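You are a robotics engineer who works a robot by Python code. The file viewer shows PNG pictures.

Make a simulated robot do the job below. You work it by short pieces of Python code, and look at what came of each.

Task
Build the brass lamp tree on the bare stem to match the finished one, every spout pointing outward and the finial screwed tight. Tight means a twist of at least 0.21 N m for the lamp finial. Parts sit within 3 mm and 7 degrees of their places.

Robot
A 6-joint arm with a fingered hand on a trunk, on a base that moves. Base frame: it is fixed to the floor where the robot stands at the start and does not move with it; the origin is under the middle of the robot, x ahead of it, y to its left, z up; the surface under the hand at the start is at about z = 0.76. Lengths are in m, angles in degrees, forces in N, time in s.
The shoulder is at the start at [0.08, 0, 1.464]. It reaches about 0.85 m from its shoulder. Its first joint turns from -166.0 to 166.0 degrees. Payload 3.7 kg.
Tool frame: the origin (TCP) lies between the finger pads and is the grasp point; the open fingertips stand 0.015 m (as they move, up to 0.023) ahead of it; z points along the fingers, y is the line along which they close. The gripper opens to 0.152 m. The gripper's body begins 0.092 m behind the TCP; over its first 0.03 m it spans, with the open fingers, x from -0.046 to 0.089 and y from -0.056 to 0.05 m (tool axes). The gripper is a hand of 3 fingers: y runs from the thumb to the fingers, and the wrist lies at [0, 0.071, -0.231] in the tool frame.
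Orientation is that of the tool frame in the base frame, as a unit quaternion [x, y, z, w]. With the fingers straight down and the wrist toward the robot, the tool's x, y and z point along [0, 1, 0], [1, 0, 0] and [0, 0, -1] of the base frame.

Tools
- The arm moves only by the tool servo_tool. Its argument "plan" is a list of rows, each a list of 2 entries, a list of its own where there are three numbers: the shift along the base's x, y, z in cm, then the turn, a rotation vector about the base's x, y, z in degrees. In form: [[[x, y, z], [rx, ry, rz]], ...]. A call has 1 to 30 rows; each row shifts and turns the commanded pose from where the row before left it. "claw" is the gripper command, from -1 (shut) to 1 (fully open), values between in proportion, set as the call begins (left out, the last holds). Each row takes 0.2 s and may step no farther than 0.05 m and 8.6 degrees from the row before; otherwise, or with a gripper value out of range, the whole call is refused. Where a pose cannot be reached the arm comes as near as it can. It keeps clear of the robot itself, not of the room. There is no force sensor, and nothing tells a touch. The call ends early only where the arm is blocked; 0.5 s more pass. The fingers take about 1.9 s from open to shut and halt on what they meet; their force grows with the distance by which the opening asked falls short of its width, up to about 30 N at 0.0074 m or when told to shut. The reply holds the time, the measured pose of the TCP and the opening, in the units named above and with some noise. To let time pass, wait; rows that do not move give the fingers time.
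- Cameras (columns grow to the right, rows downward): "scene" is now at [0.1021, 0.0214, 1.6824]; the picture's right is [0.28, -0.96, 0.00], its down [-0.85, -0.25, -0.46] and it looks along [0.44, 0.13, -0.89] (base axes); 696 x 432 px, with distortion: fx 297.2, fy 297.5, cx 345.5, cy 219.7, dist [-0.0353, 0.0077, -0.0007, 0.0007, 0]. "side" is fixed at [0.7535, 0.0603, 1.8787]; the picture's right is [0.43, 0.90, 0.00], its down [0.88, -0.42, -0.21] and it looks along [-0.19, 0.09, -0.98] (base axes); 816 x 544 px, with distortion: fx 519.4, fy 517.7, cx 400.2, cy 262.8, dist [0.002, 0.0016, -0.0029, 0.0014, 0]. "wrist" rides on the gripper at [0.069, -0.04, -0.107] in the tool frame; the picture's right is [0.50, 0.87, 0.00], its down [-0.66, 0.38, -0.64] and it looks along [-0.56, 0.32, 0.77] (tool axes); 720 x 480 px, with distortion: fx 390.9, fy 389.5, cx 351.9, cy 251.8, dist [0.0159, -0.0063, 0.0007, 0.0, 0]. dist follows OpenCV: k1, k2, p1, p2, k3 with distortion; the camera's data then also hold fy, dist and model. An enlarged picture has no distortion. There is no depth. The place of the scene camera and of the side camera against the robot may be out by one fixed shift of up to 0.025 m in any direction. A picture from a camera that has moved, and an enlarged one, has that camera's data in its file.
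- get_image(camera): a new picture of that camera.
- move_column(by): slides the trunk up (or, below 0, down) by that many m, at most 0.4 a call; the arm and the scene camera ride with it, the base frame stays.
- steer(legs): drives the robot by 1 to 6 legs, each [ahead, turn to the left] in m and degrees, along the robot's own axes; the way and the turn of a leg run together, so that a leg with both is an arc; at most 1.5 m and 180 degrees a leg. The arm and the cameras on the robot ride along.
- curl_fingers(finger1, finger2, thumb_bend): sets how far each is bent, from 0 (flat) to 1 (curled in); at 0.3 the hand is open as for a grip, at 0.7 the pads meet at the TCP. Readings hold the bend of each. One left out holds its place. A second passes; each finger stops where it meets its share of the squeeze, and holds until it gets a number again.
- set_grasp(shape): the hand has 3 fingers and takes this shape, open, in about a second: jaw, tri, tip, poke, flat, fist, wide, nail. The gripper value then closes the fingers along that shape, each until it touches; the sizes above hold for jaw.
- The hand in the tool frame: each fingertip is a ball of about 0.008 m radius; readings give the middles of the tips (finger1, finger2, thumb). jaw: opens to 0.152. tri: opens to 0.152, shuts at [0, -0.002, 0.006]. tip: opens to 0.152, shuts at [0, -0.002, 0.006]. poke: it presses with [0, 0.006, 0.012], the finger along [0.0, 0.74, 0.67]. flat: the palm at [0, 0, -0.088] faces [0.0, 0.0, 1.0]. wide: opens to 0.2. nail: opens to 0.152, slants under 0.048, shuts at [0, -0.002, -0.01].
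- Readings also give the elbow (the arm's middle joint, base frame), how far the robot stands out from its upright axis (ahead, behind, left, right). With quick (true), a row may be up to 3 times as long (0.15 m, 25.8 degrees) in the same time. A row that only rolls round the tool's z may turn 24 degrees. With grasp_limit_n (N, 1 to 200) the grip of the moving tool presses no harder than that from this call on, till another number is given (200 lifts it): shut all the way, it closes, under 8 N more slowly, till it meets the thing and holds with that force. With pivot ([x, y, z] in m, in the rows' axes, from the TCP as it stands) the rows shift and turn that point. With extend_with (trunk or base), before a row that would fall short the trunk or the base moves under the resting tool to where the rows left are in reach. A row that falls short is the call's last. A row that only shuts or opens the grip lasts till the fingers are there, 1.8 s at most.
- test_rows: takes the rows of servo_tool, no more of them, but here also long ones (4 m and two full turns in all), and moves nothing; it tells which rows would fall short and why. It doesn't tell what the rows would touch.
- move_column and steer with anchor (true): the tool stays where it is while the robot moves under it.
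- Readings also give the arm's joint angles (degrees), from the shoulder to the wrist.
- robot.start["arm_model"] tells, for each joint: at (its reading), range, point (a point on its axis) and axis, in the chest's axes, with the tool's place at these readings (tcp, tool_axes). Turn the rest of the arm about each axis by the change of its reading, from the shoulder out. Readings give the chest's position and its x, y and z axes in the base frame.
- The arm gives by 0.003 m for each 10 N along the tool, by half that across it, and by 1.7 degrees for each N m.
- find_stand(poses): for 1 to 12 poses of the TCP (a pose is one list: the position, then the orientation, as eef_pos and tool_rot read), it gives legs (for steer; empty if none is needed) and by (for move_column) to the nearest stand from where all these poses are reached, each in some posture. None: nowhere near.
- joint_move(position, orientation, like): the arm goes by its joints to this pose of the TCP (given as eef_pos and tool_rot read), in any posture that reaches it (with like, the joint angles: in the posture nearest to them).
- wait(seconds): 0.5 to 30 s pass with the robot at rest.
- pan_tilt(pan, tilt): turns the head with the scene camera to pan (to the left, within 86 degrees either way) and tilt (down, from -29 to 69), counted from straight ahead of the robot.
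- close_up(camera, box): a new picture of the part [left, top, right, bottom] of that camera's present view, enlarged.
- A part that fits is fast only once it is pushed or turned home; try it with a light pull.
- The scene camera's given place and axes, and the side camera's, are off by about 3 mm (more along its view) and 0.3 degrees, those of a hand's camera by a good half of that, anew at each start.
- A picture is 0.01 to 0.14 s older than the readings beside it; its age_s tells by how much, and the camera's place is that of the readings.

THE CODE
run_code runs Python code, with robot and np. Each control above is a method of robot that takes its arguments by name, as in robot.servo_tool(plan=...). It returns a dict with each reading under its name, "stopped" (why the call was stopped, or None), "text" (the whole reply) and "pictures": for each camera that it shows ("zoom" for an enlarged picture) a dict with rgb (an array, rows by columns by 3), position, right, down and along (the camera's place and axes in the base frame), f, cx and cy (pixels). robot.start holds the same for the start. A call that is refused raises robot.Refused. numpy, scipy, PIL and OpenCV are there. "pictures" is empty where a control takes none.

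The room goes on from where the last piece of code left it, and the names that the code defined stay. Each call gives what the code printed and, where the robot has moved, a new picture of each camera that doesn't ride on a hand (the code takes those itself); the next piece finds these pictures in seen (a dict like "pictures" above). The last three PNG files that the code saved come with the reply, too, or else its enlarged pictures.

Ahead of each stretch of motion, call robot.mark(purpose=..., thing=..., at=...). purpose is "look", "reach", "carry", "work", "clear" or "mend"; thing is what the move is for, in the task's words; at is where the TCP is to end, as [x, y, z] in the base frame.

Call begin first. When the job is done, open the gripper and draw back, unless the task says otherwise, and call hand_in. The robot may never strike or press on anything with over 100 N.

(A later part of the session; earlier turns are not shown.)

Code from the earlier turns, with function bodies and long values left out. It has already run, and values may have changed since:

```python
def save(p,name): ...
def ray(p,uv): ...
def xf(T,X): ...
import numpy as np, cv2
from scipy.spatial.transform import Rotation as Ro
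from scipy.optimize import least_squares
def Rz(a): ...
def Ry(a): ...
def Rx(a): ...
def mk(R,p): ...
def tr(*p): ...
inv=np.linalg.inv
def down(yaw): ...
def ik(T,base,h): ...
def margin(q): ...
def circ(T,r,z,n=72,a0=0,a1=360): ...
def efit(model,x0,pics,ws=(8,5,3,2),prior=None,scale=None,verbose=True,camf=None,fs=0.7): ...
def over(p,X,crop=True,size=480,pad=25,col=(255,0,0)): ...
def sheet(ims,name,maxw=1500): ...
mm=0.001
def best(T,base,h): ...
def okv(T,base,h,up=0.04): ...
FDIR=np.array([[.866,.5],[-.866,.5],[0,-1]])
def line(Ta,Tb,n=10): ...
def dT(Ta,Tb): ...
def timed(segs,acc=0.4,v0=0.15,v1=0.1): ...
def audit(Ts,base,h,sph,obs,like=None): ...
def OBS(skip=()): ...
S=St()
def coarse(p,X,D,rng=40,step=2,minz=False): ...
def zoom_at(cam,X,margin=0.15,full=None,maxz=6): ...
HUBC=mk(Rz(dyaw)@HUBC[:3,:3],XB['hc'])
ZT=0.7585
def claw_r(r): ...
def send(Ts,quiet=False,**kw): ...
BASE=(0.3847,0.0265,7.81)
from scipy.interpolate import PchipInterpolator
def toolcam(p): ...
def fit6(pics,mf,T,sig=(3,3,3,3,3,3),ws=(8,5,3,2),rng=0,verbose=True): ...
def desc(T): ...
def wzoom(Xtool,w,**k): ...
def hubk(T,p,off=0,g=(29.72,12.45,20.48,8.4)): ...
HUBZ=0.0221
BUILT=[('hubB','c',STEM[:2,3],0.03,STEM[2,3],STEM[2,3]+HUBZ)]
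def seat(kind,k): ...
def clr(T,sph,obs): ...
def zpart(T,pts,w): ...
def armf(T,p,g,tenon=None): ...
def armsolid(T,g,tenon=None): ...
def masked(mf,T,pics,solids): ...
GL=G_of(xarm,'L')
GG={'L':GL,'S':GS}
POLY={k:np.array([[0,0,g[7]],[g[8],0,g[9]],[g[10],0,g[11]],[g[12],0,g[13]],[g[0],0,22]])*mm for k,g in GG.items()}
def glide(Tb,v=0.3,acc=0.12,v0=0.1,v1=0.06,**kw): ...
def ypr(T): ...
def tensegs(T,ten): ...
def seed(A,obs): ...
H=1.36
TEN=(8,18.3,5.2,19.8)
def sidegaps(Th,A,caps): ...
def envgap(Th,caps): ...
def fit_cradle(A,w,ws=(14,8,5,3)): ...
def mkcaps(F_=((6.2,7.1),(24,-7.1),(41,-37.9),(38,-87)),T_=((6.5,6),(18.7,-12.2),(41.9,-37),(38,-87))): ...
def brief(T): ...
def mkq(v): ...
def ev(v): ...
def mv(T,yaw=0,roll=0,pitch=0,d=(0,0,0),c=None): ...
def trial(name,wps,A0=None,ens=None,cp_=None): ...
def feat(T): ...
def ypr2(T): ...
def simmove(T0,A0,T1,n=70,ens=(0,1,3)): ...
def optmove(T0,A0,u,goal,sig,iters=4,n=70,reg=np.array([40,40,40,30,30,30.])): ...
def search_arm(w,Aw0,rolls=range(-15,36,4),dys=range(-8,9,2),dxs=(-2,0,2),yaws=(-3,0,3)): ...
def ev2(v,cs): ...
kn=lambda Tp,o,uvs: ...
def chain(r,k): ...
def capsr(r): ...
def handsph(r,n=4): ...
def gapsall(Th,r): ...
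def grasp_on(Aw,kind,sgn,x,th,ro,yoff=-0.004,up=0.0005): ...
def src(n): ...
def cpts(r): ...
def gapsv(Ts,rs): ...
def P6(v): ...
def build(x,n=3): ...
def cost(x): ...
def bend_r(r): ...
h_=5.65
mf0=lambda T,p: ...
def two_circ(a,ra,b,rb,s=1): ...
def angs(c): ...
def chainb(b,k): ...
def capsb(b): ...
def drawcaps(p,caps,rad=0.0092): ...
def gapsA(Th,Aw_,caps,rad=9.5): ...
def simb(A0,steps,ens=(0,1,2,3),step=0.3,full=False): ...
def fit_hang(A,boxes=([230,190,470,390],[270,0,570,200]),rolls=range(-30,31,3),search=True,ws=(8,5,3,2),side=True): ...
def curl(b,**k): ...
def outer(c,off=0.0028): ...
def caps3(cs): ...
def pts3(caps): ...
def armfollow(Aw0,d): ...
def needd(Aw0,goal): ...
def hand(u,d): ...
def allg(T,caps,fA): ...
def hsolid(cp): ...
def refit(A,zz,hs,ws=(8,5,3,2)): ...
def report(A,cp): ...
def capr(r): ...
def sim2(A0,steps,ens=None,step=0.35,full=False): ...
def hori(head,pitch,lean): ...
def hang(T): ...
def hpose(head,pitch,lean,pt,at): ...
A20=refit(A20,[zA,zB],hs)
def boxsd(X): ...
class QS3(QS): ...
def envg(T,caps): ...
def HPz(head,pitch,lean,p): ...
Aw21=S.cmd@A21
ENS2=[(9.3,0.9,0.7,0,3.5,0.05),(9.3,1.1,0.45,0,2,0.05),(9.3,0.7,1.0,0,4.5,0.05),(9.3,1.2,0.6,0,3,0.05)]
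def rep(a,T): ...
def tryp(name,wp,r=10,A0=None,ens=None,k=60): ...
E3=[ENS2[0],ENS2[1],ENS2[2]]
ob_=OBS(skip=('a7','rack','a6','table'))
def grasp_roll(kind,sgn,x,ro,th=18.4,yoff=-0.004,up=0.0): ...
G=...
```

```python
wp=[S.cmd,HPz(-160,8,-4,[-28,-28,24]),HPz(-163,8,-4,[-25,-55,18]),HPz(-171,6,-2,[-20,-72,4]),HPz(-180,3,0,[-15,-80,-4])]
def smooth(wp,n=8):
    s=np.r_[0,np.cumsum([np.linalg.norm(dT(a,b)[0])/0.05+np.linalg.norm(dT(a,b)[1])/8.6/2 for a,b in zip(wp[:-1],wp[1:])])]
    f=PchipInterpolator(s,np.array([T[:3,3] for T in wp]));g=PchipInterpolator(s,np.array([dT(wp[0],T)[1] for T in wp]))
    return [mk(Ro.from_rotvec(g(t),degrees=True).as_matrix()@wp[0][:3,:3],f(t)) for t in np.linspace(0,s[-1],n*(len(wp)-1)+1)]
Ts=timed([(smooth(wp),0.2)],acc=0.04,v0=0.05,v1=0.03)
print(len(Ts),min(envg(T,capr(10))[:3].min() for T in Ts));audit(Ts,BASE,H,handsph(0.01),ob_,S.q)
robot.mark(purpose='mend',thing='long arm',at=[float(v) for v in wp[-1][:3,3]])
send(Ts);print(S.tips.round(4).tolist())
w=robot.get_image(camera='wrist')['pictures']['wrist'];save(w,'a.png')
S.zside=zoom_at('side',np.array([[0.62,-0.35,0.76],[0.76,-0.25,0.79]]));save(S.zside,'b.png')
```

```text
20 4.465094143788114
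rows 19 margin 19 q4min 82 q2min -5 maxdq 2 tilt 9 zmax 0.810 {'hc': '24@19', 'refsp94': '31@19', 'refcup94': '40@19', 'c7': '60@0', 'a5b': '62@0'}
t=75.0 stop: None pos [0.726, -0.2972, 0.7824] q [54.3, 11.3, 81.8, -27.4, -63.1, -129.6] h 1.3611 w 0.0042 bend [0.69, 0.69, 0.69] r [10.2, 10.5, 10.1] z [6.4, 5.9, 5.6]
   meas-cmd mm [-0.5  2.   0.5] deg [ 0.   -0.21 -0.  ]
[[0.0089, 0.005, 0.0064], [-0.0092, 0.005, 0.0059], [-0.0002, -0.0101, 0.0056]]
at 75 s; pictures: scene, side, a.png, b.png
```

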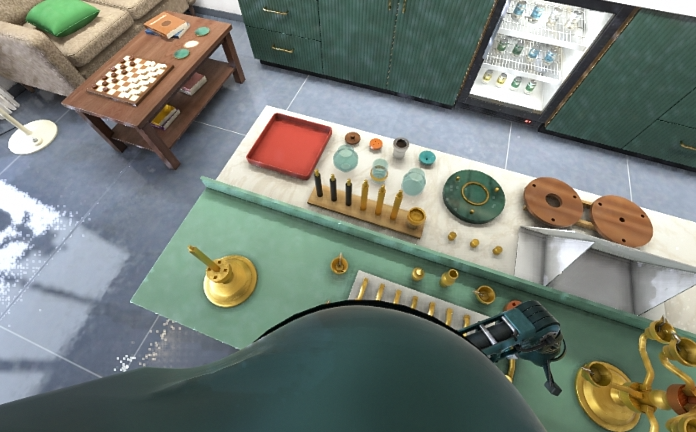

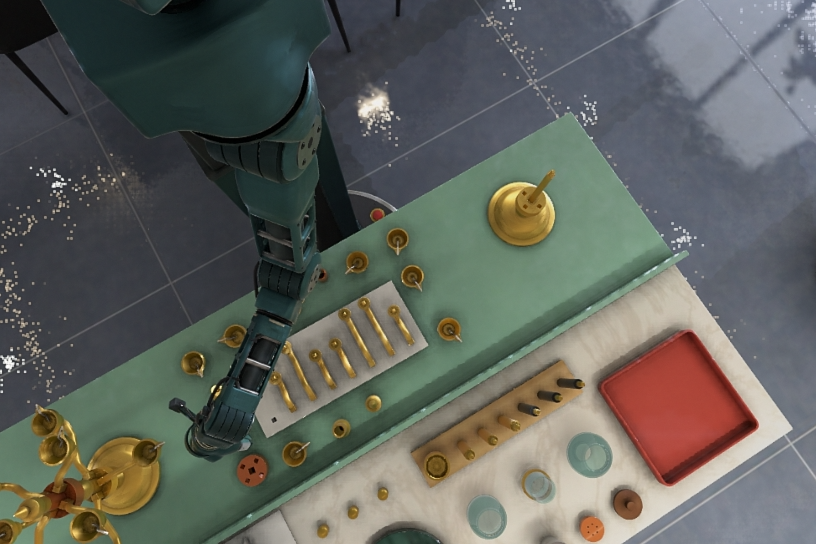

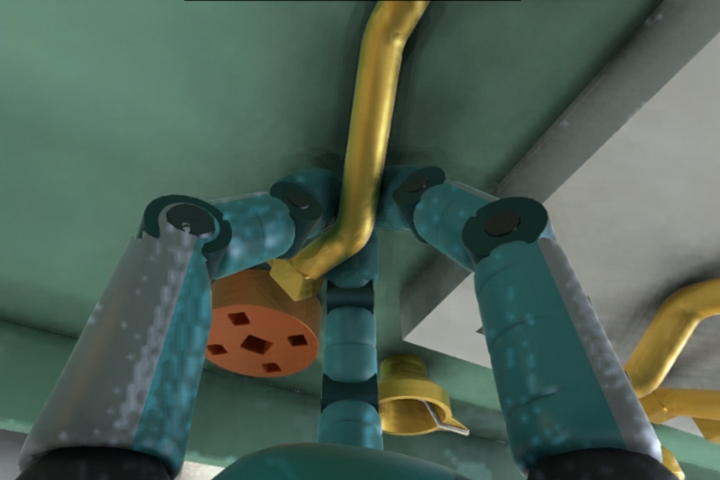

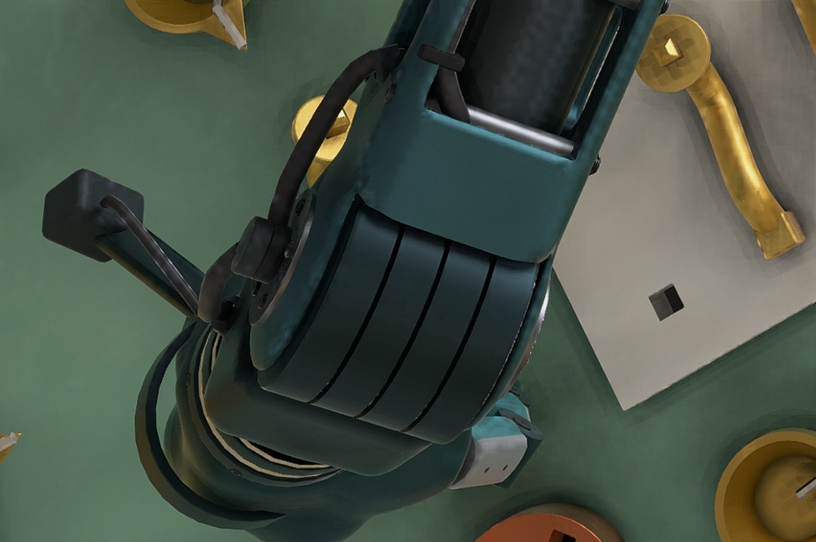

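```python
def zpair():
    S.zz=[toolcam(robot.close_up(camera='wrist',box=b)['pictures']['zoom']) for b in ([220,160,460,320],[250,0,520,180])];return S.zz
zA,zB=zpair();wt=toolcam(w)
obs_=[(wt,(h_,h_,17),(303,280)),(wt,(-h_,h_,17),(296,301)),(wt,(-h_,-h_,17),(319,294)),(wt,(h_,h_,0),(284,259)),(wt,(-h_,h_,0),(270,275)),(wt,(82.7,0,5.6),(381,40)),(wt,(28.7,0,23.6),(354,240))]
A22=seed(A20,obs_);cp22=capr(S.rt*1000);hs=hsolid(cp22)
A22=refit(A22,[zA,zB],hs,ws=(12,8,5,3,2));Aw22=S.cmd@A22;report(A22,cp22)
print('over table',((xf(Aw22,[[0.115,0,0.0336],[0,0,-0.0198],[.106,0,.0106],[.0827,0,.0056]])[:,2]-ZT)*1000).round(1),(np.array(tensegs(Aw22,TEN))[:,:,2].min()-ZT)*1000)
```

```text
seed res 7.0
  fit ['53/59 med 0.25', '41/52 med 0.13']
ypr [-172.1   11.2   44. ] bends over rack [-25.9 -26.9] bend xy [ 649.6 -318.5] end-hole [  17.9 -104.5  -20.9] lowest -24.3
poly [[11.7, -86.8, -2.2], [-19.9, -80.2, 3.2], [-68.1, -99.5, -20.0], [-91.9, -99.3, -21.0], [-103.3, -92.9, -14.7]]
[[-1.0, 6.0, 34.8], [-1.0, 2.3, 29.3], [0.5, 6.4, 38.5]] [  5.3   6.4   6.5  78.2  92.2 122.5]
0 [[-24.8, -74.1, -12.8], [-39.8, -65.9, 2.0], [-55.4, -57.8, 32.3], [-52.4, -61.0, 81.2]]
1 [[-4.1, -73.9, -11.7], [9.3, -65.7, 4.6], [21.5, -57.7, 36.4], [13.3, -61.0, 84.6]]
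2 [[-14.6, -92.4, -11.6], [-15.6, -102.3, 7.9], [-17.0, -125.1, 33.3], [-19.6, -118.0, 82.9]]
poly tool [[-26.8, -6.8, -0.4], [4.5, -0.2, -7.4], [53.9, -19.5, 13.2], [77.7, -19.3, 13.0], [88.7, -12.9, 6.1]] [[0.98, -0.13, 0.14], [-0.0, -0.73, -0.68], [0.2, 0.67, -0.72]]
over table [20.8  5.5  6.4  7.4] 3.1017828063030217
at 75 s; pictures: a.png
```

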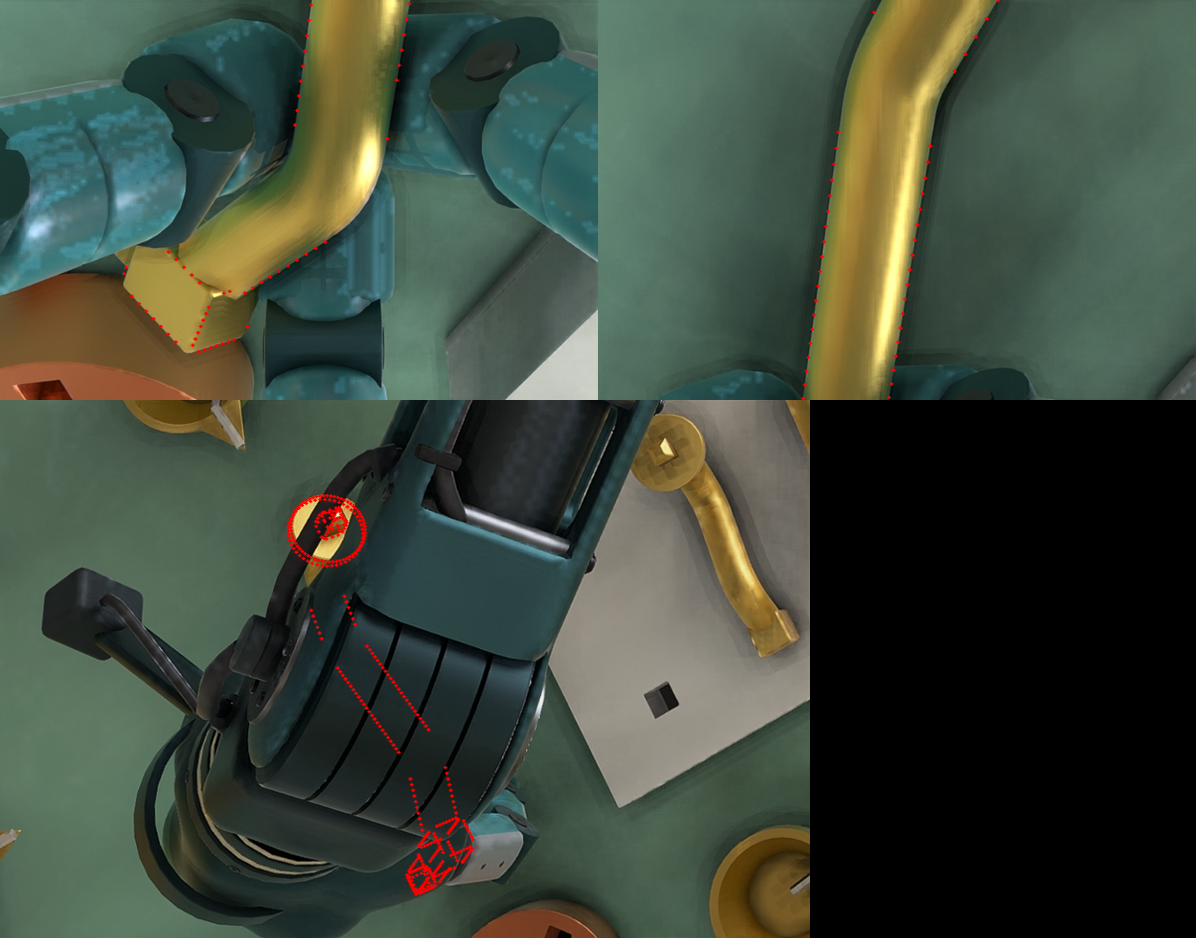

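```python
T23=tr(0,0,-0.0035)@S.cmd
print(envg(T23,capr(22))[:3].round(1))
robot.mark(purpose='mend',thing='long arm',at=[float(v) for v in T23[:3,3]])
glide(T23,v=0.1,acc=0.05,v0=0.04,v1=0.03)
send([S.cmd]*5,claw=claw_r(0.022));print(S.tips.round(4).tolist())
w=robot.get_image(camera='wrist')['pictures']['wrist'];save(w,'a.png')
S.zside=zoom_at('side',np.array([[0.62,-0.35,0.76],[0.76,-0.25,0.79]]));save(S.zside,'b.png')
```

```text
[1.3 3.4 3.1]
t=75.7 stop: None pos [0.7271, -0.299, 0.7788] q [54.4, 11.5, 80.5, -27.6, -62.1, -129.1] h 1.3611 w 0.0046 bend [0.69, 0.69, 0.69] r [10.5, 10.5, 10.1] z [6.1, 5.9, 5.6]
   meas-cmd mm [0.6 0.2 0.4] deg [ 0.11 -0.09  0.23]
t=77.3 stop: None pos [0.727, -0.2991, 0.7791] q [54.4, 11.5, 80.6, -27.6, -62.1, -129.1] h 1.3611 w 0.0285 bend [0.62, 0.63, 0.62] r [22.9, 22.0, 21.7] z [5.6, 5.6, 5.5]
   meas-cmd mm [0.5 0.1 0.7] deg [-0.01 -0.09  0.23]
[[0.02, 0.0111, 0.0056], [-0.0188, 0.0115, 0.0056], [0.0002, -0.0217, 0.0055]]
at 77 s; pictures: scene, side, a.png, b.png
```

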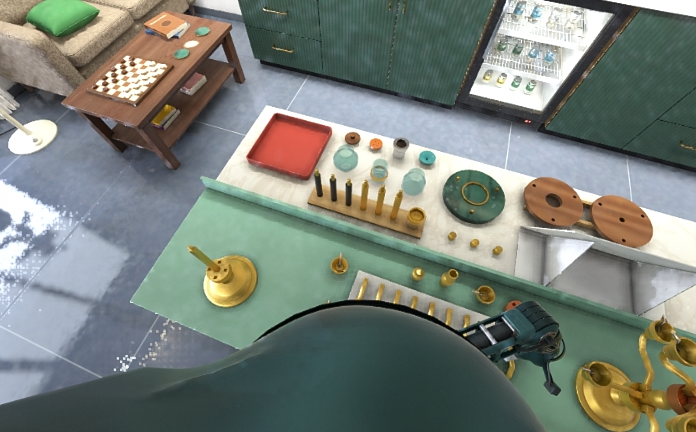

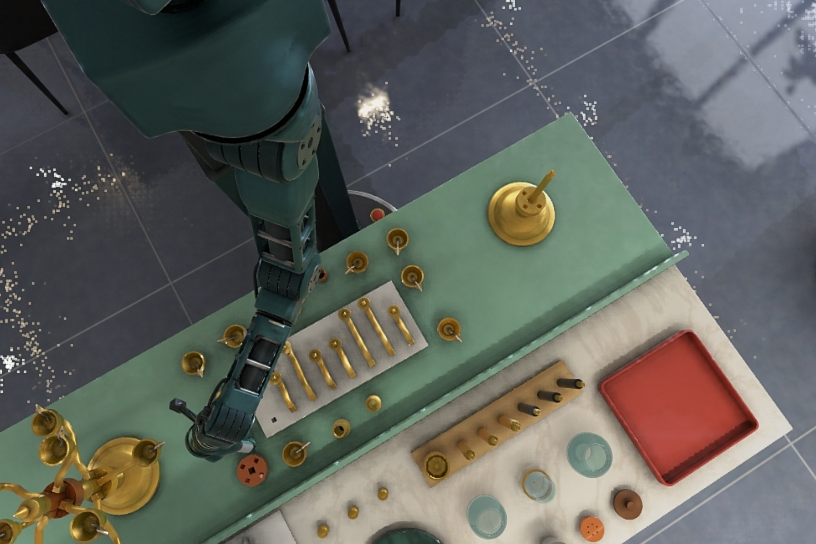

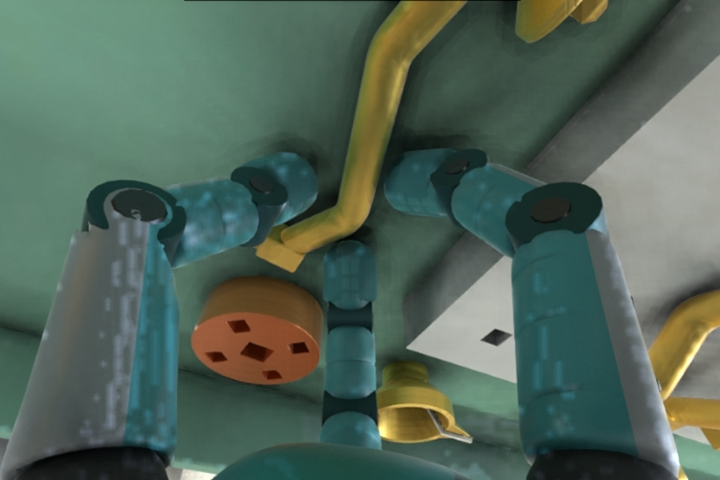

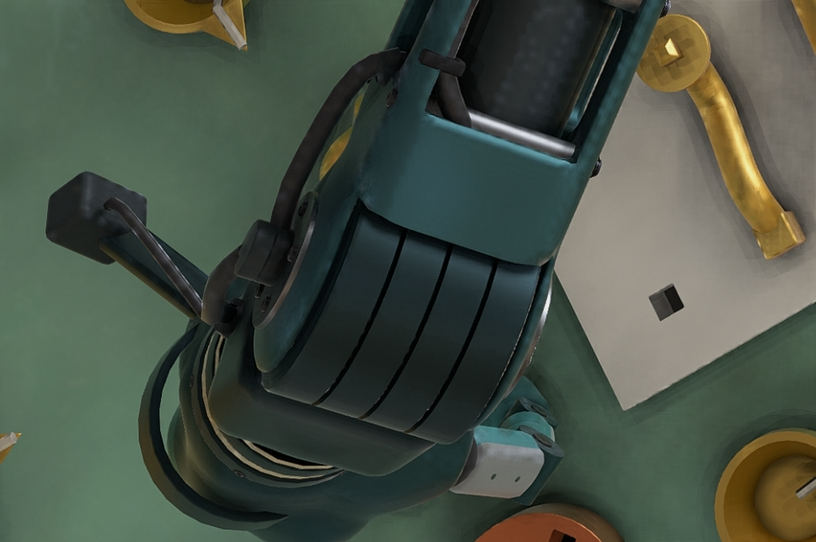

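```python
wt=toolcam(w)
zA=toolcam(robot.close_up(camera='wrist',box=[220,130,460,290])['pictures']['zoom']);zB=toolcam(robot.close_up(camera='wrist',box=[330,0,630,200])['pictures']['zoom'])
A0=inv(S.cmd)@mk(Rz(-173)@Ry(-3)@Rx(87),[0.75,-0.317,ZT+0.005])
obs_=[(wt,(-h_,h_,17),(293,273)),(wt,(h_,h_,17),(305,256)),(wt,(-h_,h_,0),(256,255)),(wt,(82.7,0,5.6),(390,48)),(wt,(28.7,0,23.6),(350,220)),(wt,(115,0,43.6),(603,8))]
A23=seed(A0,obs_);cp23=capr(S.rt*1000);hs=hsolid(cp23)
A23=refit(A23,[zA,zB],hs,ws=(14,8,5,3,2));Aw23=S.cmd@A23;report(A23,cp23)
print('over table',((xf(Aw23,np.r_[POLY['L'],[[0.115,0,0.032],[0,0,-0.0183]]])[:,2]-ZT)*1000).round(1))
zt_=toolcam(robot.close_up(camera='wrist',box=[225,135,345,215])['pictures']['zoom']);zf_=toolcam(robot.close_up(camera='wrist',box=[378,135,498,215])['pictures']['zoom']);z2_=toolcam(robot.close_up(camera='wrist',box=[290,232,410,312])['pictures']['zoom'])
def enh2(im): return (255*(np.clip(im/110.,0,1))**0.8).astype(np.uint8)
sheet([enh2(p['rgb']) for p in (zt_,zf_,z2_)],'b.png')
```

```text
seed res 2.3
  fit ['81/88 med 0.97', '97/122 med 0.50']
ypr [-179.2   -1.6   83.6] bends over rack [-23.7 -22.5] bend xy [ 650.8 -311.6] end-hole [  15.5 -119.8  -22.9] lowest -26.9
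poly [[15.2, -93.5, -19.9], [-13.7, -78.4, -17.3], [-67.4, -97.0, -17.8], [-90.7, -92.4, -16.6], [-99.8, -81.2, -15.1]]
[[2.2, 19.1, 31.7], [3.3, 20.6, 44.7], [8.2, 18.4, 42.4]] [  1.3   3.4   3.1  71.8  89.1 134.3]
0 [[-35.8, -67.7, -16.8], [-51.1, -59.4, -1.4], [-64.2, -52.7, 29.8], [-52.4, -61.0, 77.7]]
1 [[5.9, -68.1, -14.7], [19.7, -59.7, 2.3], [29.7, -53.0, 34.6], [13.3, -61.0, 81.1]]
2 [[-14.6, -104.0, -15.0], [-15.6, -113.1, 3.7], [-17.0, -134.5, 31.1], [-19.6, -118.0, 79.4]]
poly tool [[-29.5, -13.5, 13.9], [-0.8, 1.6, 9.9], [52.9, -17.0, 7.6], [76.1, -12.4, 5.1], [85.1, -1.2, 3.1]] [[1.0, -0.01, -0.08], [-0.08, -0.11, -0.99], [0.01, 0.99, -0.11]]
over table [ 7.5 10.1  9.6 10.8 12.3 13.4  4.6]
at 77 s; pictures: a.png, b.png
```

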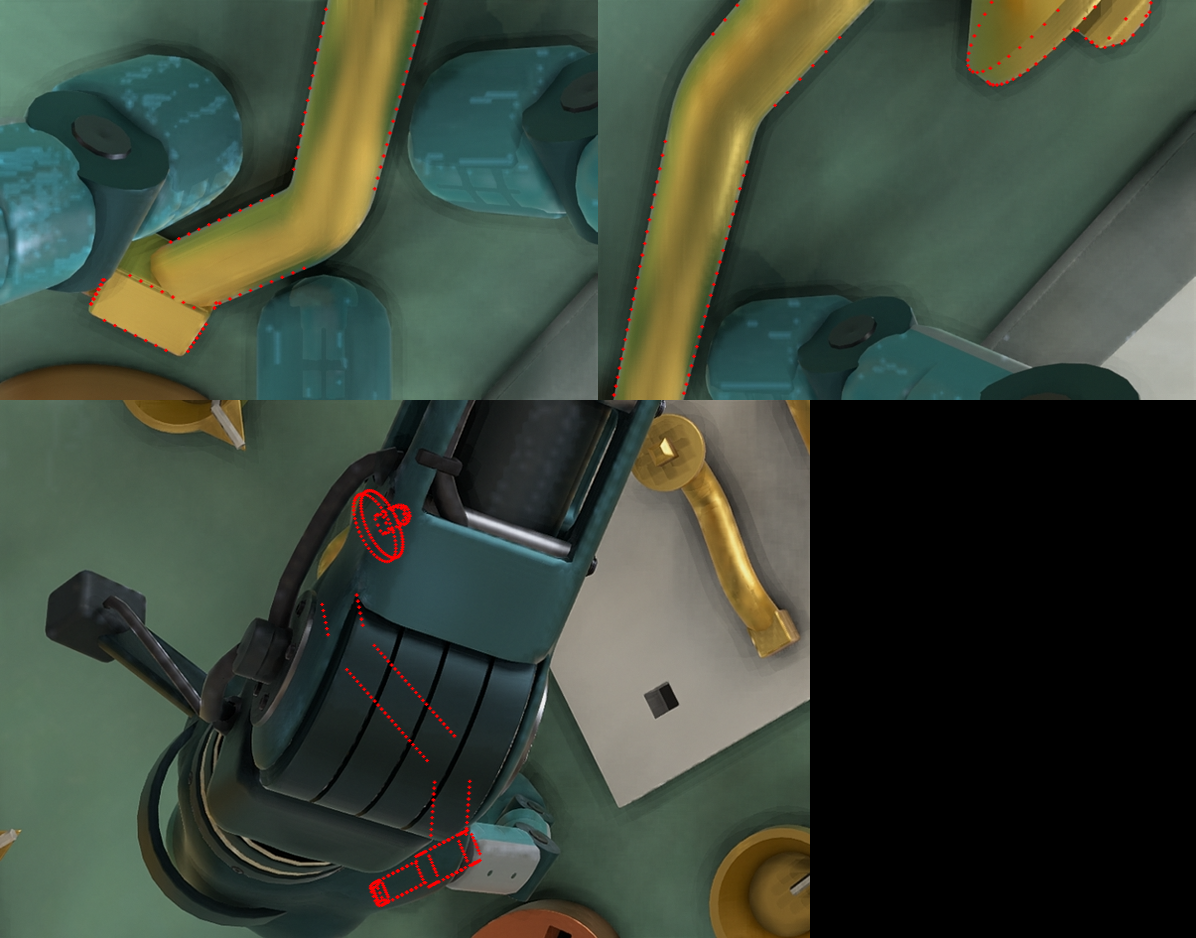

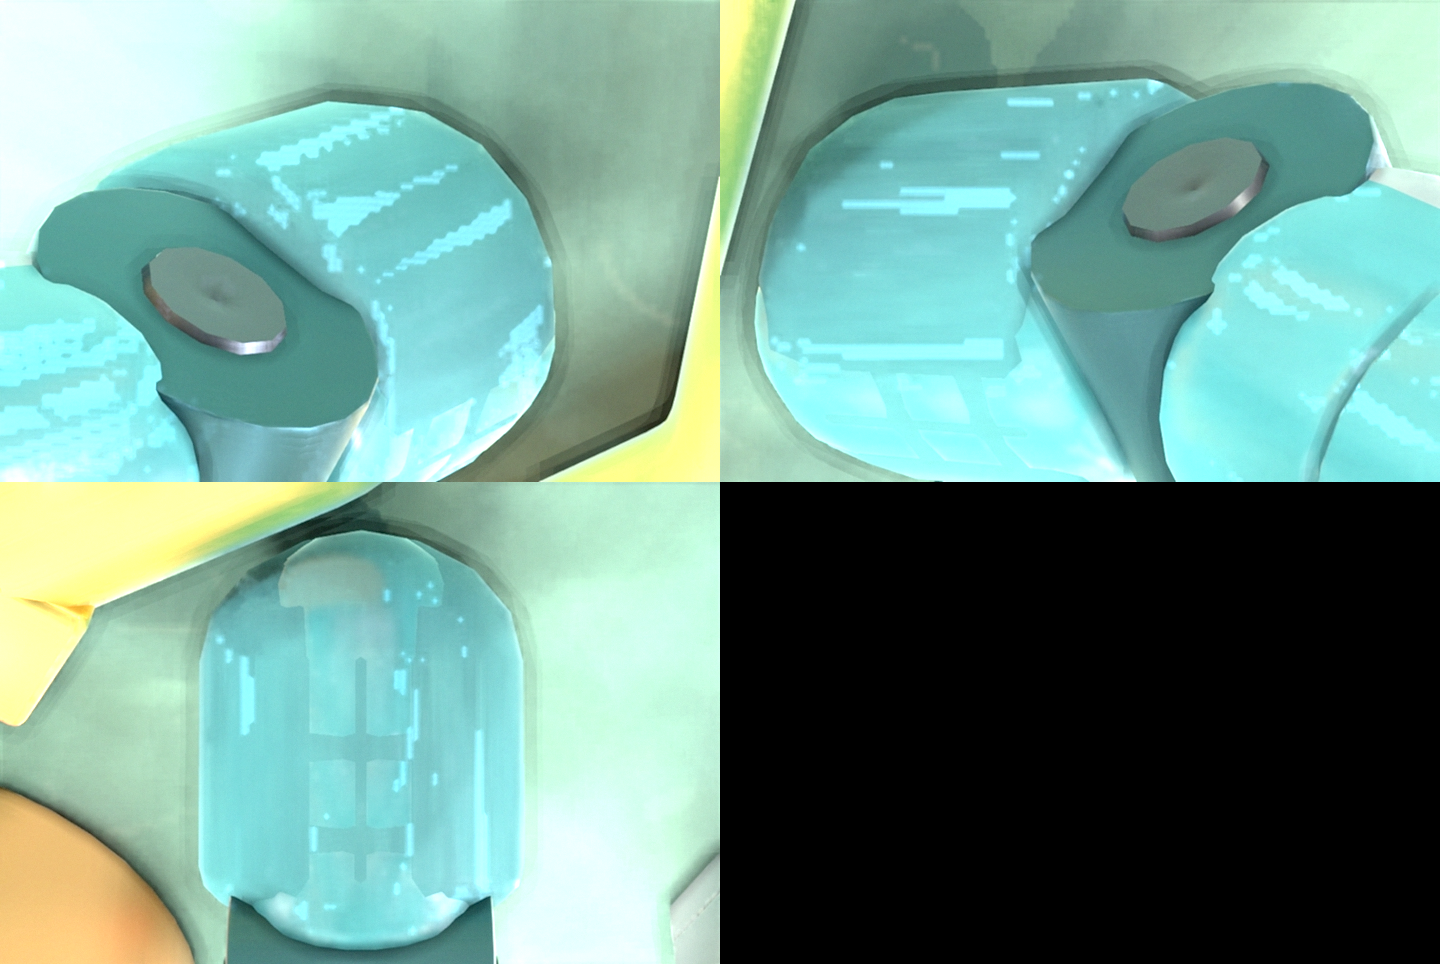

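```python
def fitdome(p,uvs,d):
    ds=np.array([ray(p,uv)[1] for uv in uvs]);ds/=np.linalg.norm(ds,axis=1)[:,None];o=p['position']
    def f(x):
        c=np.array([x[0]*d[0],x[0]*d[1],x[1]])*mm-o;return np.linalg.norm(np.cross(ds,c),axis=1)*1000-x[2]
    s=least_squares(f,[23,7,9]);return s.x.round(2),s.fun.round(2)
print(fitdome(zt_,[(330,100),(420,112),(490,160),(540,230),(556,300),(553,360),(520,420),(470,465)],FDIR[2]),S.rt[2])
print(fitdome(zf_,[(190,92),(130,112),(70,160),(43,240),(38,300),(50,370),(95,430),(160,460)],FDIR[0]),S.rt[0])
print(fitdome(z2_,[(200,170),(215,118),(260,80),(320,55),(362,47),(410,55),(465,80),(510,120),(524,170)],FDIR[1]),S.rt[1])
# lying pose constrained to the table
n=np.array([-0.054,1,-0.056]);n/=np.linalg.norm(n)
def lying(x):
    ex=np.array([1,0,0.])-n*n[0];ex/=np.linalg.norm(ex);R=np.array([ex,np.cross(n,ex),n])
    return mk(Rz(x[2])@R,[x[0]*mm,x[1]*mm,ZT+0.005+x[3]*mm])
x0=np.r_[Aw23[:2,3]*1000,-179,0];Ti=inv(S.cmd)
mf=masked(mf0,A23,[zA,zB],[armsolid(A23,GL,TEN),hs])
x,sd=efit(lambda x,q:mf(Ti@lying(x),q),x0,[zA,zB],ws=(10,6,4,2),prior=[3,3,3,3]);print(x.round(2),sd.round(2),ypr(lying(x)))
Aw23c=lying(x);print((xf(Ti@Aw23c,POLY['L'])*1000).round(1).tolist())
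sheet([over(p,mf(Ti@Aw23c,p)[0],crop=False,size=480) for p in(zA,zB)],'a.png')
```

```text
(array([24.62,  8.31, 11.1 ]), array([ 0.07,  0.04, -0.17, -0.06,  0.  ,  0.24,  0.01, -0.14])) 0.021700921639414304
(array([26.42,  9.16, 10.73]), array([-0.12,  0.08,  0.31, -0.27, -0.24,  0.16,  0.22, -0.15])) 0.02287378412069153
(array([107.41,  97.09,  20.41]), array([-0.72,  0.42, -0.19, -0.44, -0.04, -0.08,  0.25,  0.9 , -0.11])) 0.022038375620721234
  fit ['36/88 med 0.17', '39/122 med 0.10']
[ 755.3  -320.73 -179.19    0.35] [0.22 0.09 0.06 0.33] [-179.2    3.1   93.2]
[[-27.9, -13.5, 16.5], [1.1, 1.6, 17.4], [54.8, -17.1, 16.5], [78.1, -12.4, 16.8], [87.3, -1.2, 17.4]]
at 77 s; pictures: a.png
```

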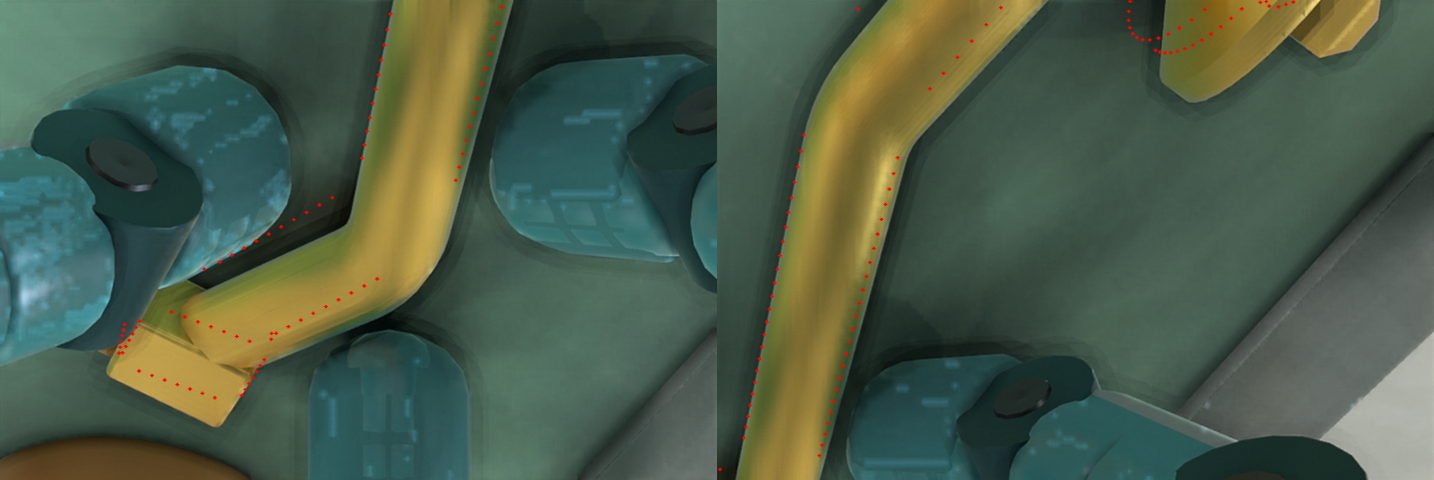

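```python
n=np.array([0.054,1,0.056]);n/=np.linalg.norm(n)
x,sd=efit(lambda x,q:mf(Ti@lying(x),q),x0,[zA,zB],ws=(14,10,6,4,2),prior=[3,3,3,3]);print(x.round(2),sd.round(2),ypr(lying(x)))
Aw23c=lying(x);print((xf(Ti@Aw23c,POLY['L'])*1000).round(1).tolist())
sheet([over(p,mf(Ti@Aw23c,p)[0],crop=False,size=480) for p in(zA,zB)],'a.png')
A23b,sd=fit6([zA,zB],mf,Ti@Aw23c,sig=(3,3,3,3,3,3),ws=(6,4,2));print(ypr(S.cmd@A23b),(xf(A23b,POLY['L'])*1000).round(1).tolist(),sd.round(2))
# table height from the copper hub top and the rack hole, in the same picture
zh=wzoom(circ(Ti@HUBC,0.032,0)[0],w);Hc,sd=fit6([zh],lambda T,p:hubk(T,p,45),Ti@HUBC,sig=(3,3,3,.3,.3,3),rng=30);print(desc(S.cmd@Hc),desc(HUBC),sd.round(2))
```

```text
fit ['73/88 med 1.01', '82/122 med 0.89']
[ 756.96 -320.15 -178.58    1.87] [0.04 0.05 0.04 0.08] [-178.6   -3.1   86.8]
[[-29.6, -12.9, 14.1], [-0.7, 1.9, 10.2], [52.6, -17.4, 5.5], [75.8, -13.0, 2.8], [85.0, -1.8, 1.2]]
  fit ['75/88 med 0.60', '97/122 med 0.30']
[-178.9   -1.9   83.8] [[-29.7, -13.2, 14.0], [-0.9, 1.7, 9.9], [52.7, -17.1, 7.3], [76.0, -12.6, 4.7], [85.0, -1.5, 2.7]] [0.04 0.07 0.05 0.2  0.04 0.08]
  fit ['189/194 med 0.50']
p [ 812.38 -299.66  780.31] yaw -2.43 tilt(x,y) [-0.14  0.03] p [ 811.86 -299.47  780.4 ] yaw -2.48 tilt(x,y) [0. 0.] [0.13 0.04 0.08 0.06 0.06 0.12]
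at 77 s; pictures: a.png
```

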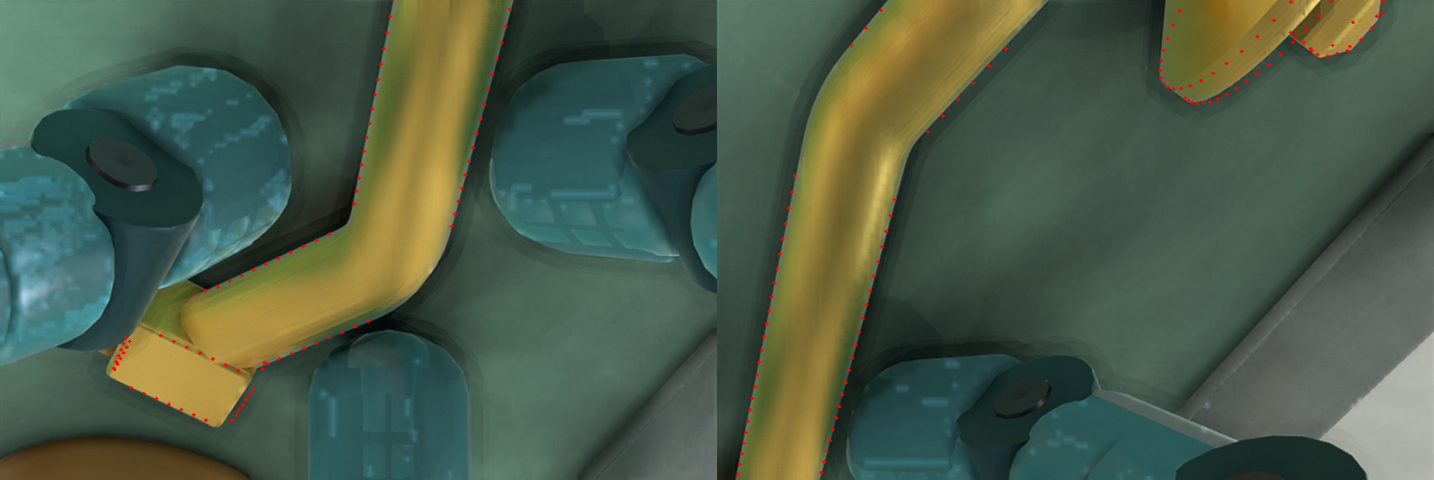

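```python
Aw23=S.cmd@A23b;fA=armsolid(Aw23,GL,TEN)
def tubeframe(Aw_,kind,x):
    Pp=POLY[kind];z=np.interp(x,Pp[:,0],Pp[:,2]);p=xf(Aw_,[x,0,z])[0];d=Aw_[:3,:3]@(Pp[2]-Pp[1]);d/=np.linalg.norm(d)
    return p,np.degrees(np.arctan2(d[1],d[0])),-np.degrees(np.arcsin(d[2]))
p,hd,pt=tubeframe(Aw23,'L',0.055);print(p,hd,pt)
R=hori(hd,pt,0);T24=mk(R,p-R@np.array([0,-0.005,0.0068]))
Tm=line(S.cmd,T24,2)[1];Tm=tr(0,0.002,0.002)@Tm
Ts=timed([(smooth([S.cmd,Tm,T24]),0.3)],acc=0.08,v0=0.06,v1=0.04)
print(np.array([allg(T,capr(22),fA)[:6] for T in Ts]).round(1));audit(Ts,BASE,H,handsph(0.022),ob_,S.q)
```

```text
[ 0.7018 -0.3066  0.7685] -160.61981071051594 0.18176080337108608
[[ 1.5  3.1  8.6 16.6 22.4 64.7]
 [ 1.8  2.9  8.8 17.  21.6 64.5]
 [ 2.2  2.5  8.2 17.6 20.5 64.2]
 [ 2.7  1.8  7.4 18.6 18.9 63.8]
 [ 3.2  0.8  6.5 19.8 17.2 63.5]
 [ 3.6 -0.2  5.6 21.2 15.5 63.2]
 [ 3.8 -0.5  4.8 22.7 13.9 62.9]
 [ 3.6 -0.3  4.2 24.6 12.7 63.1]
 [ 3.   0.4  4.  26.8 11.8 63.6]
 [ 2.1  1.1  4.  28.6 11.3 64.1]
 [ 0.5  1.4  4.1 29.8 11.  64.5]
 [-0.5  1.7  4.1 30.7 10.7 64.8]]
rows 11 margin 15 q4min 81 q2min 8 maxdq 3 tilt 3 zmax 0.779 {'hc': '15@0', 'refsp94': '25@11', 'refcup94': '26@11', 'sp6': '45@11', 'refarm94': '49@11'}
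at 77 s; pictures: none, as the robot has not moved
```

```python
p,hd,pt=tubeframe(Aw23,'L',0.053)
R=hori(hd,pt,0);T24=mk(R,p-R@np.array([0,-0.0052,0.0068]))
Tm=line(S.cmd,T24,2)[1];Tm=tr(0,0.003,0.002)@Tm
Ts=timed([(smooth([S.cmd,Tm,T24]),0.3)],acc=0.08,v0=0.06,v1=0.04)
print(np.array([allg(T,capr(22),fA)[:3] for T in Ts]).min(0).round(1),envg(T24,capr(22))[:3].round(1))
robot.mark(purpose='mend',thing='long arm',at=[float(v) for v in T24[:3,3]])
send(Ts,grasp_limit_n=8);print(S.tips.round(4).tolist())
def fit_held(A,kind='L',hs=None,ws=(10,6,3,2),name='a.png',rng=30,sig=(3,3,3,3,3,3)):
    w=robot.get_image(camera='wrist')['pictures']['wrist'];S.w=w;g=GG[kind];L_=g[0];wt=toolcam(w)
    zz=[zpart(A,[[-9,9,-22],[-9,-9,20],[-9,9,20],[-9,-9,-22],[L_*0.5,9,22],[L_*0.5,-9,0]],w),zpart(A,[[L_*0.45,9,0],[L_*0.45,-9,20],[L_+15,15,33],[L_+15,-15,33],[L_-15,15,45],[L_-15,-15,45],[L_,0,0]],w)]
    hs=hsolid(capr(np.clip(S.rt*1000,6.5,84)));m0=lambda T,p:armf(T,p,g,TEN)
    if rng:
        mf=masked(m0,A,[wt],[armsolid(A,g,TEN),hs]);A=tr(coarse(wt,*mf(A,wt),rng=rng//3,step=1))@A
    for it in range(2):
        mf=masked(m0,A,zz,[armsolid(A,g,TEN),hs]);A,sd=fit6(zz,mf,A,sig=sig,ws=ws if it==0 else (4,2),verbose=it==1)
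    S.zz=zz;S.ims=[over(p,mf(A,p)[0],crop=False,size=440) for p in zz]
    if name: sheet(S.ims,name)
    Pt=xf(A,POLY[kind][1:3])*1000;at=lambda x:(Pt[0]+(Pt[1]-Pt[0])*(x-Pt[0,0])/(Pt[1,0]-Pt[0,0]))[1:].round(2).tolist()
    print('tube (y,z) at x=-15,0,15:',at(-15),at(0),at(15),'tenon end',(xf(A,[0,0,-0.0198])[0]*1000).round(2),'sd',sd.round(2));return A
A24=fit_held(inv(S.cmd)@Aw23);print(ypr(S.cmd@A24),((xf(S.cmd@A24,POLY['L'])[:,2]-ZT)*1000).round(1))
```

```text
[1.  0.9 3.3] [-0.8 -0.7 -0.1]
t=79.8 stop: None pos [0.7017, -0.3008, 0.776] q [59.6, 8.2, 84.8, -14.0, -55.4, -157.1] h 1.3611 w 0.0287 bend [0.63, 0.63, 0.62] r [22.9, 22.0, 21.7] z [5.6, 5.6, 5.5]
   meas-cmd mm [-0.3  0.2  0.7] deg [ 0.34 -0.11  0.2 ]
[[0.02, 0.0111, 0.0056], [-0.0188, 0.0115, 0.0056], [0.0002, -0.0217, 0.0055]]
  fit ['77/94 med 0.47', '127/143 med 0.28']
tube (y,z) at x=-15,0,15: [-6.38, 7.74] [-6.44, 7.76] [-6.5, 7.78] tenon end [-38.19 -56.26  12.96] sd [0.06 0.1  0.07 0.24 0.07 0.11]
[-178.7   -1.6   84.2] [ 6.7  9.1  8.9 10.  11.4]
at 80 s; pictures: scene, side, a.png
```

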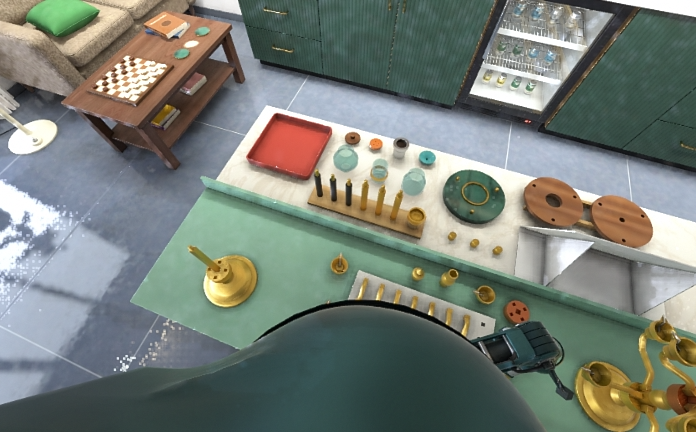

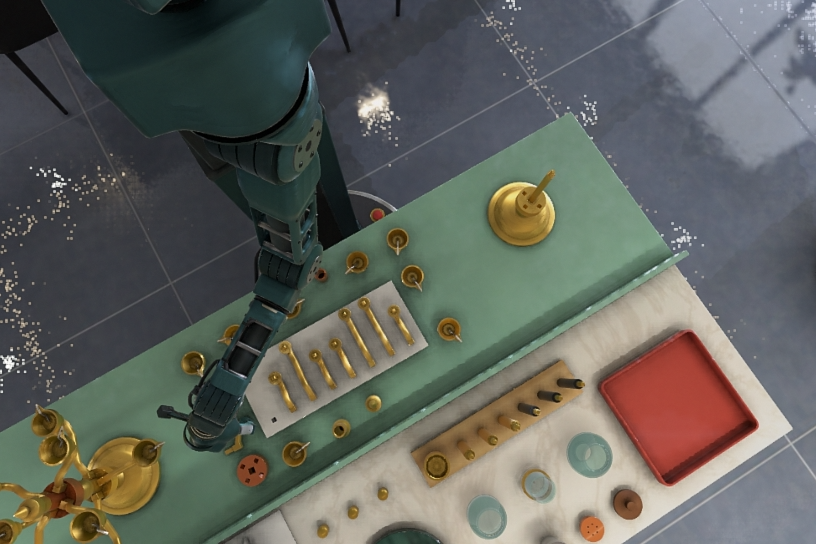

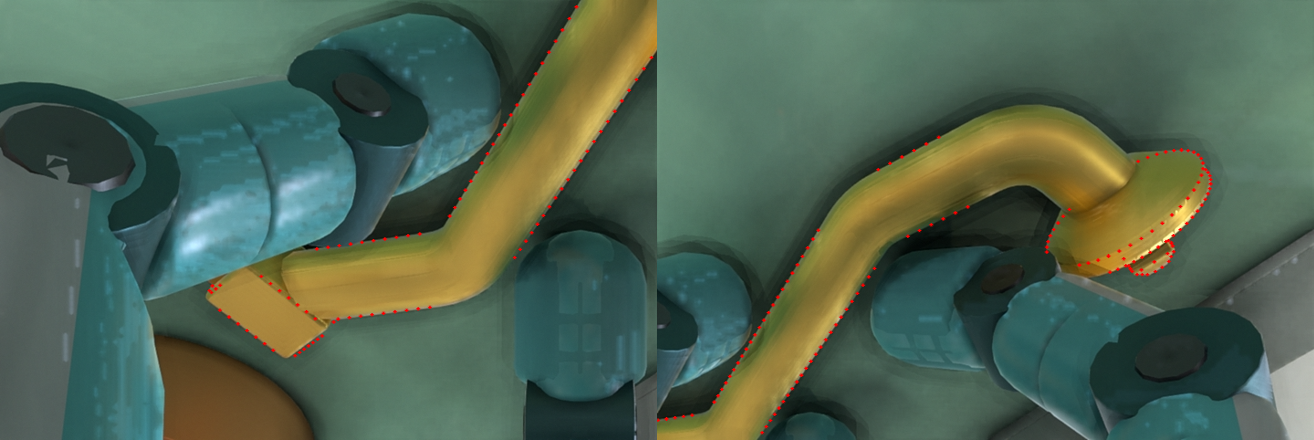

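```python
T25=S.cmd@tr(0,-0.0015,0.0016)
robot.mark(purpose='mend',thing='long arm',at=[float(v) for v in T25[:3,3]])
glide(T25,v=0.1,acc=0.05,v0=0.04,v1=0.03);print(S.tips.round(4).tolist())
A25=fit_held(inv(S.cmd)@T24@A24,rng=0,name=None)
curl([bend_r(17.3),bend_r(17.3),bend_r(13)])
A25=fit_held(A25,rng=15);print(ypr(S.cmd@A25))
```

```text
t=80.4 stop: None pos [0.7021, -0.3013, 0.7757] q [59.6, 8.4, 84.3, -14.0, -55.2, -157.1] h 1.3601 w 0.0287 bend [0.63, 0.63, 0.62] r [22.1, 22.0, 21.7] z [4.9, 5.6, 5.5]
   meas-cmd mm [-0.4  1.2  2. ] deg [ 0.24 -0.24  0.07]
[[0.0189, 0.0114, 0.0049], [-0.0188, 0.0115, 0.0056], [0.0002, -0.0217, 0.0055]]
  fit ['76/97 med 0.25', '125/140 med 0.27']
tube (y,z) at x=-15,0,15: [-5.41, 7.69] [-5.41, 7.61] [-5.41, 7.54] tenon end [-38.55 -55.39  12.97] sd [0.06 0.1  0.07 0.24 0.07 0.11]
t=81.2 stop: None pos [0.7022, -0.3023, 0.7767] q [59.6, 8.5, 84.4, -14.1, -55.4, -157.2] h 1.3600 w 0.0176 bend [0.64, 0.66, 0.65] r [18.3, 16.3, 18.6] z [7.1, 6.6, 7.4]
[[0.0158, 0.0093, 0.0071], [-0.0144, 0.0077, 0.0066], [0.0, -0.0186, 0.0074]]
  fit ['52/69 med 0.20', '128/137 med 0.32']
tube (y,z) at x=-15,0,15: [-4.98, 8.43] [-4.98, 8.39] [-4.99, 8.34] tenon end [-39.13 -54.94  13.82] sd [0.05 0.1  0.08 0.23 0.07 0.11]
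[-178.9   -1.9   84.2]
at 81 s; pictures: scene, side, a.png
```

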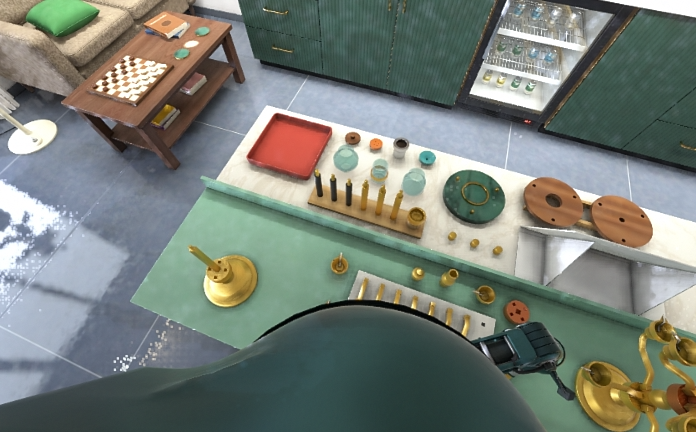

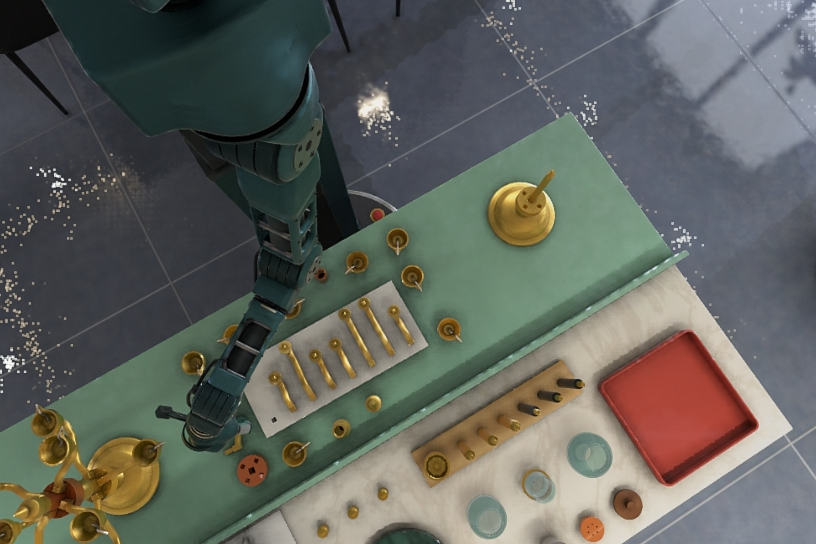

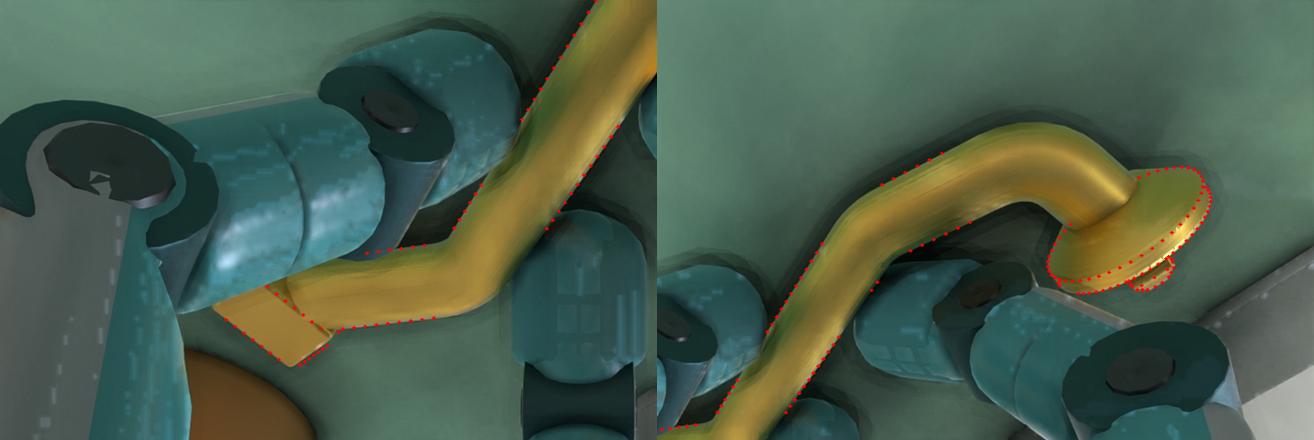

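```python
T26=tr(0,0,0.009)@S.cmd
robot.mark(purpose='mend',thing='long arm',at=[float(v) for v in T26[:3,3]])
glide(T26,v=0.12,acc=0.05,v0=0.04,v1=0.03);print(S.tips.round(4).tolist())
A26=fit_held(A25,rng=24);print(ypr(S.cmd@A26),((xf(S.cmd@A26,POLY['L'])[:,2]-ZT)*1000).round(1))
```

```text
t=82.1 stop: None pos [0.7018, -0.3021, 0.7831] q [59.8, 8.3, 86.2, -13.6, -56.9, -157.7] h 1.3604 w 0.0154 bend [0.65, 0.64, 0.66] r [17.3, 19.9, 17.6] z [6.9, 6.8, 6.8]
   meas-cmd mm [-0.7  0.4  0.4] deg [ 0.24 -0.24  0.07]
[[0.0151, 0.0084, 0.0069], [-0.0176, 0.0092, 0.0068], [-0.0001, -0.0176, 0.0068]]
  fit ['44/58 med 0.22', '124/143 med 0.24']
tube (y,z) at x=-15,0,15: [-5.33, 14.39] [-5.32, 14.3] [-5.31, 14.21] tenon end [-39.01 -55.3   19.88] sd [0.06 0.11 0.09 0.24 0.08 0.12]
[-179.    -2.1   84.3] [ 7.2  9.8 10.  11.3 12.8]
at 82 s; pictures: scene, side, a.png
```

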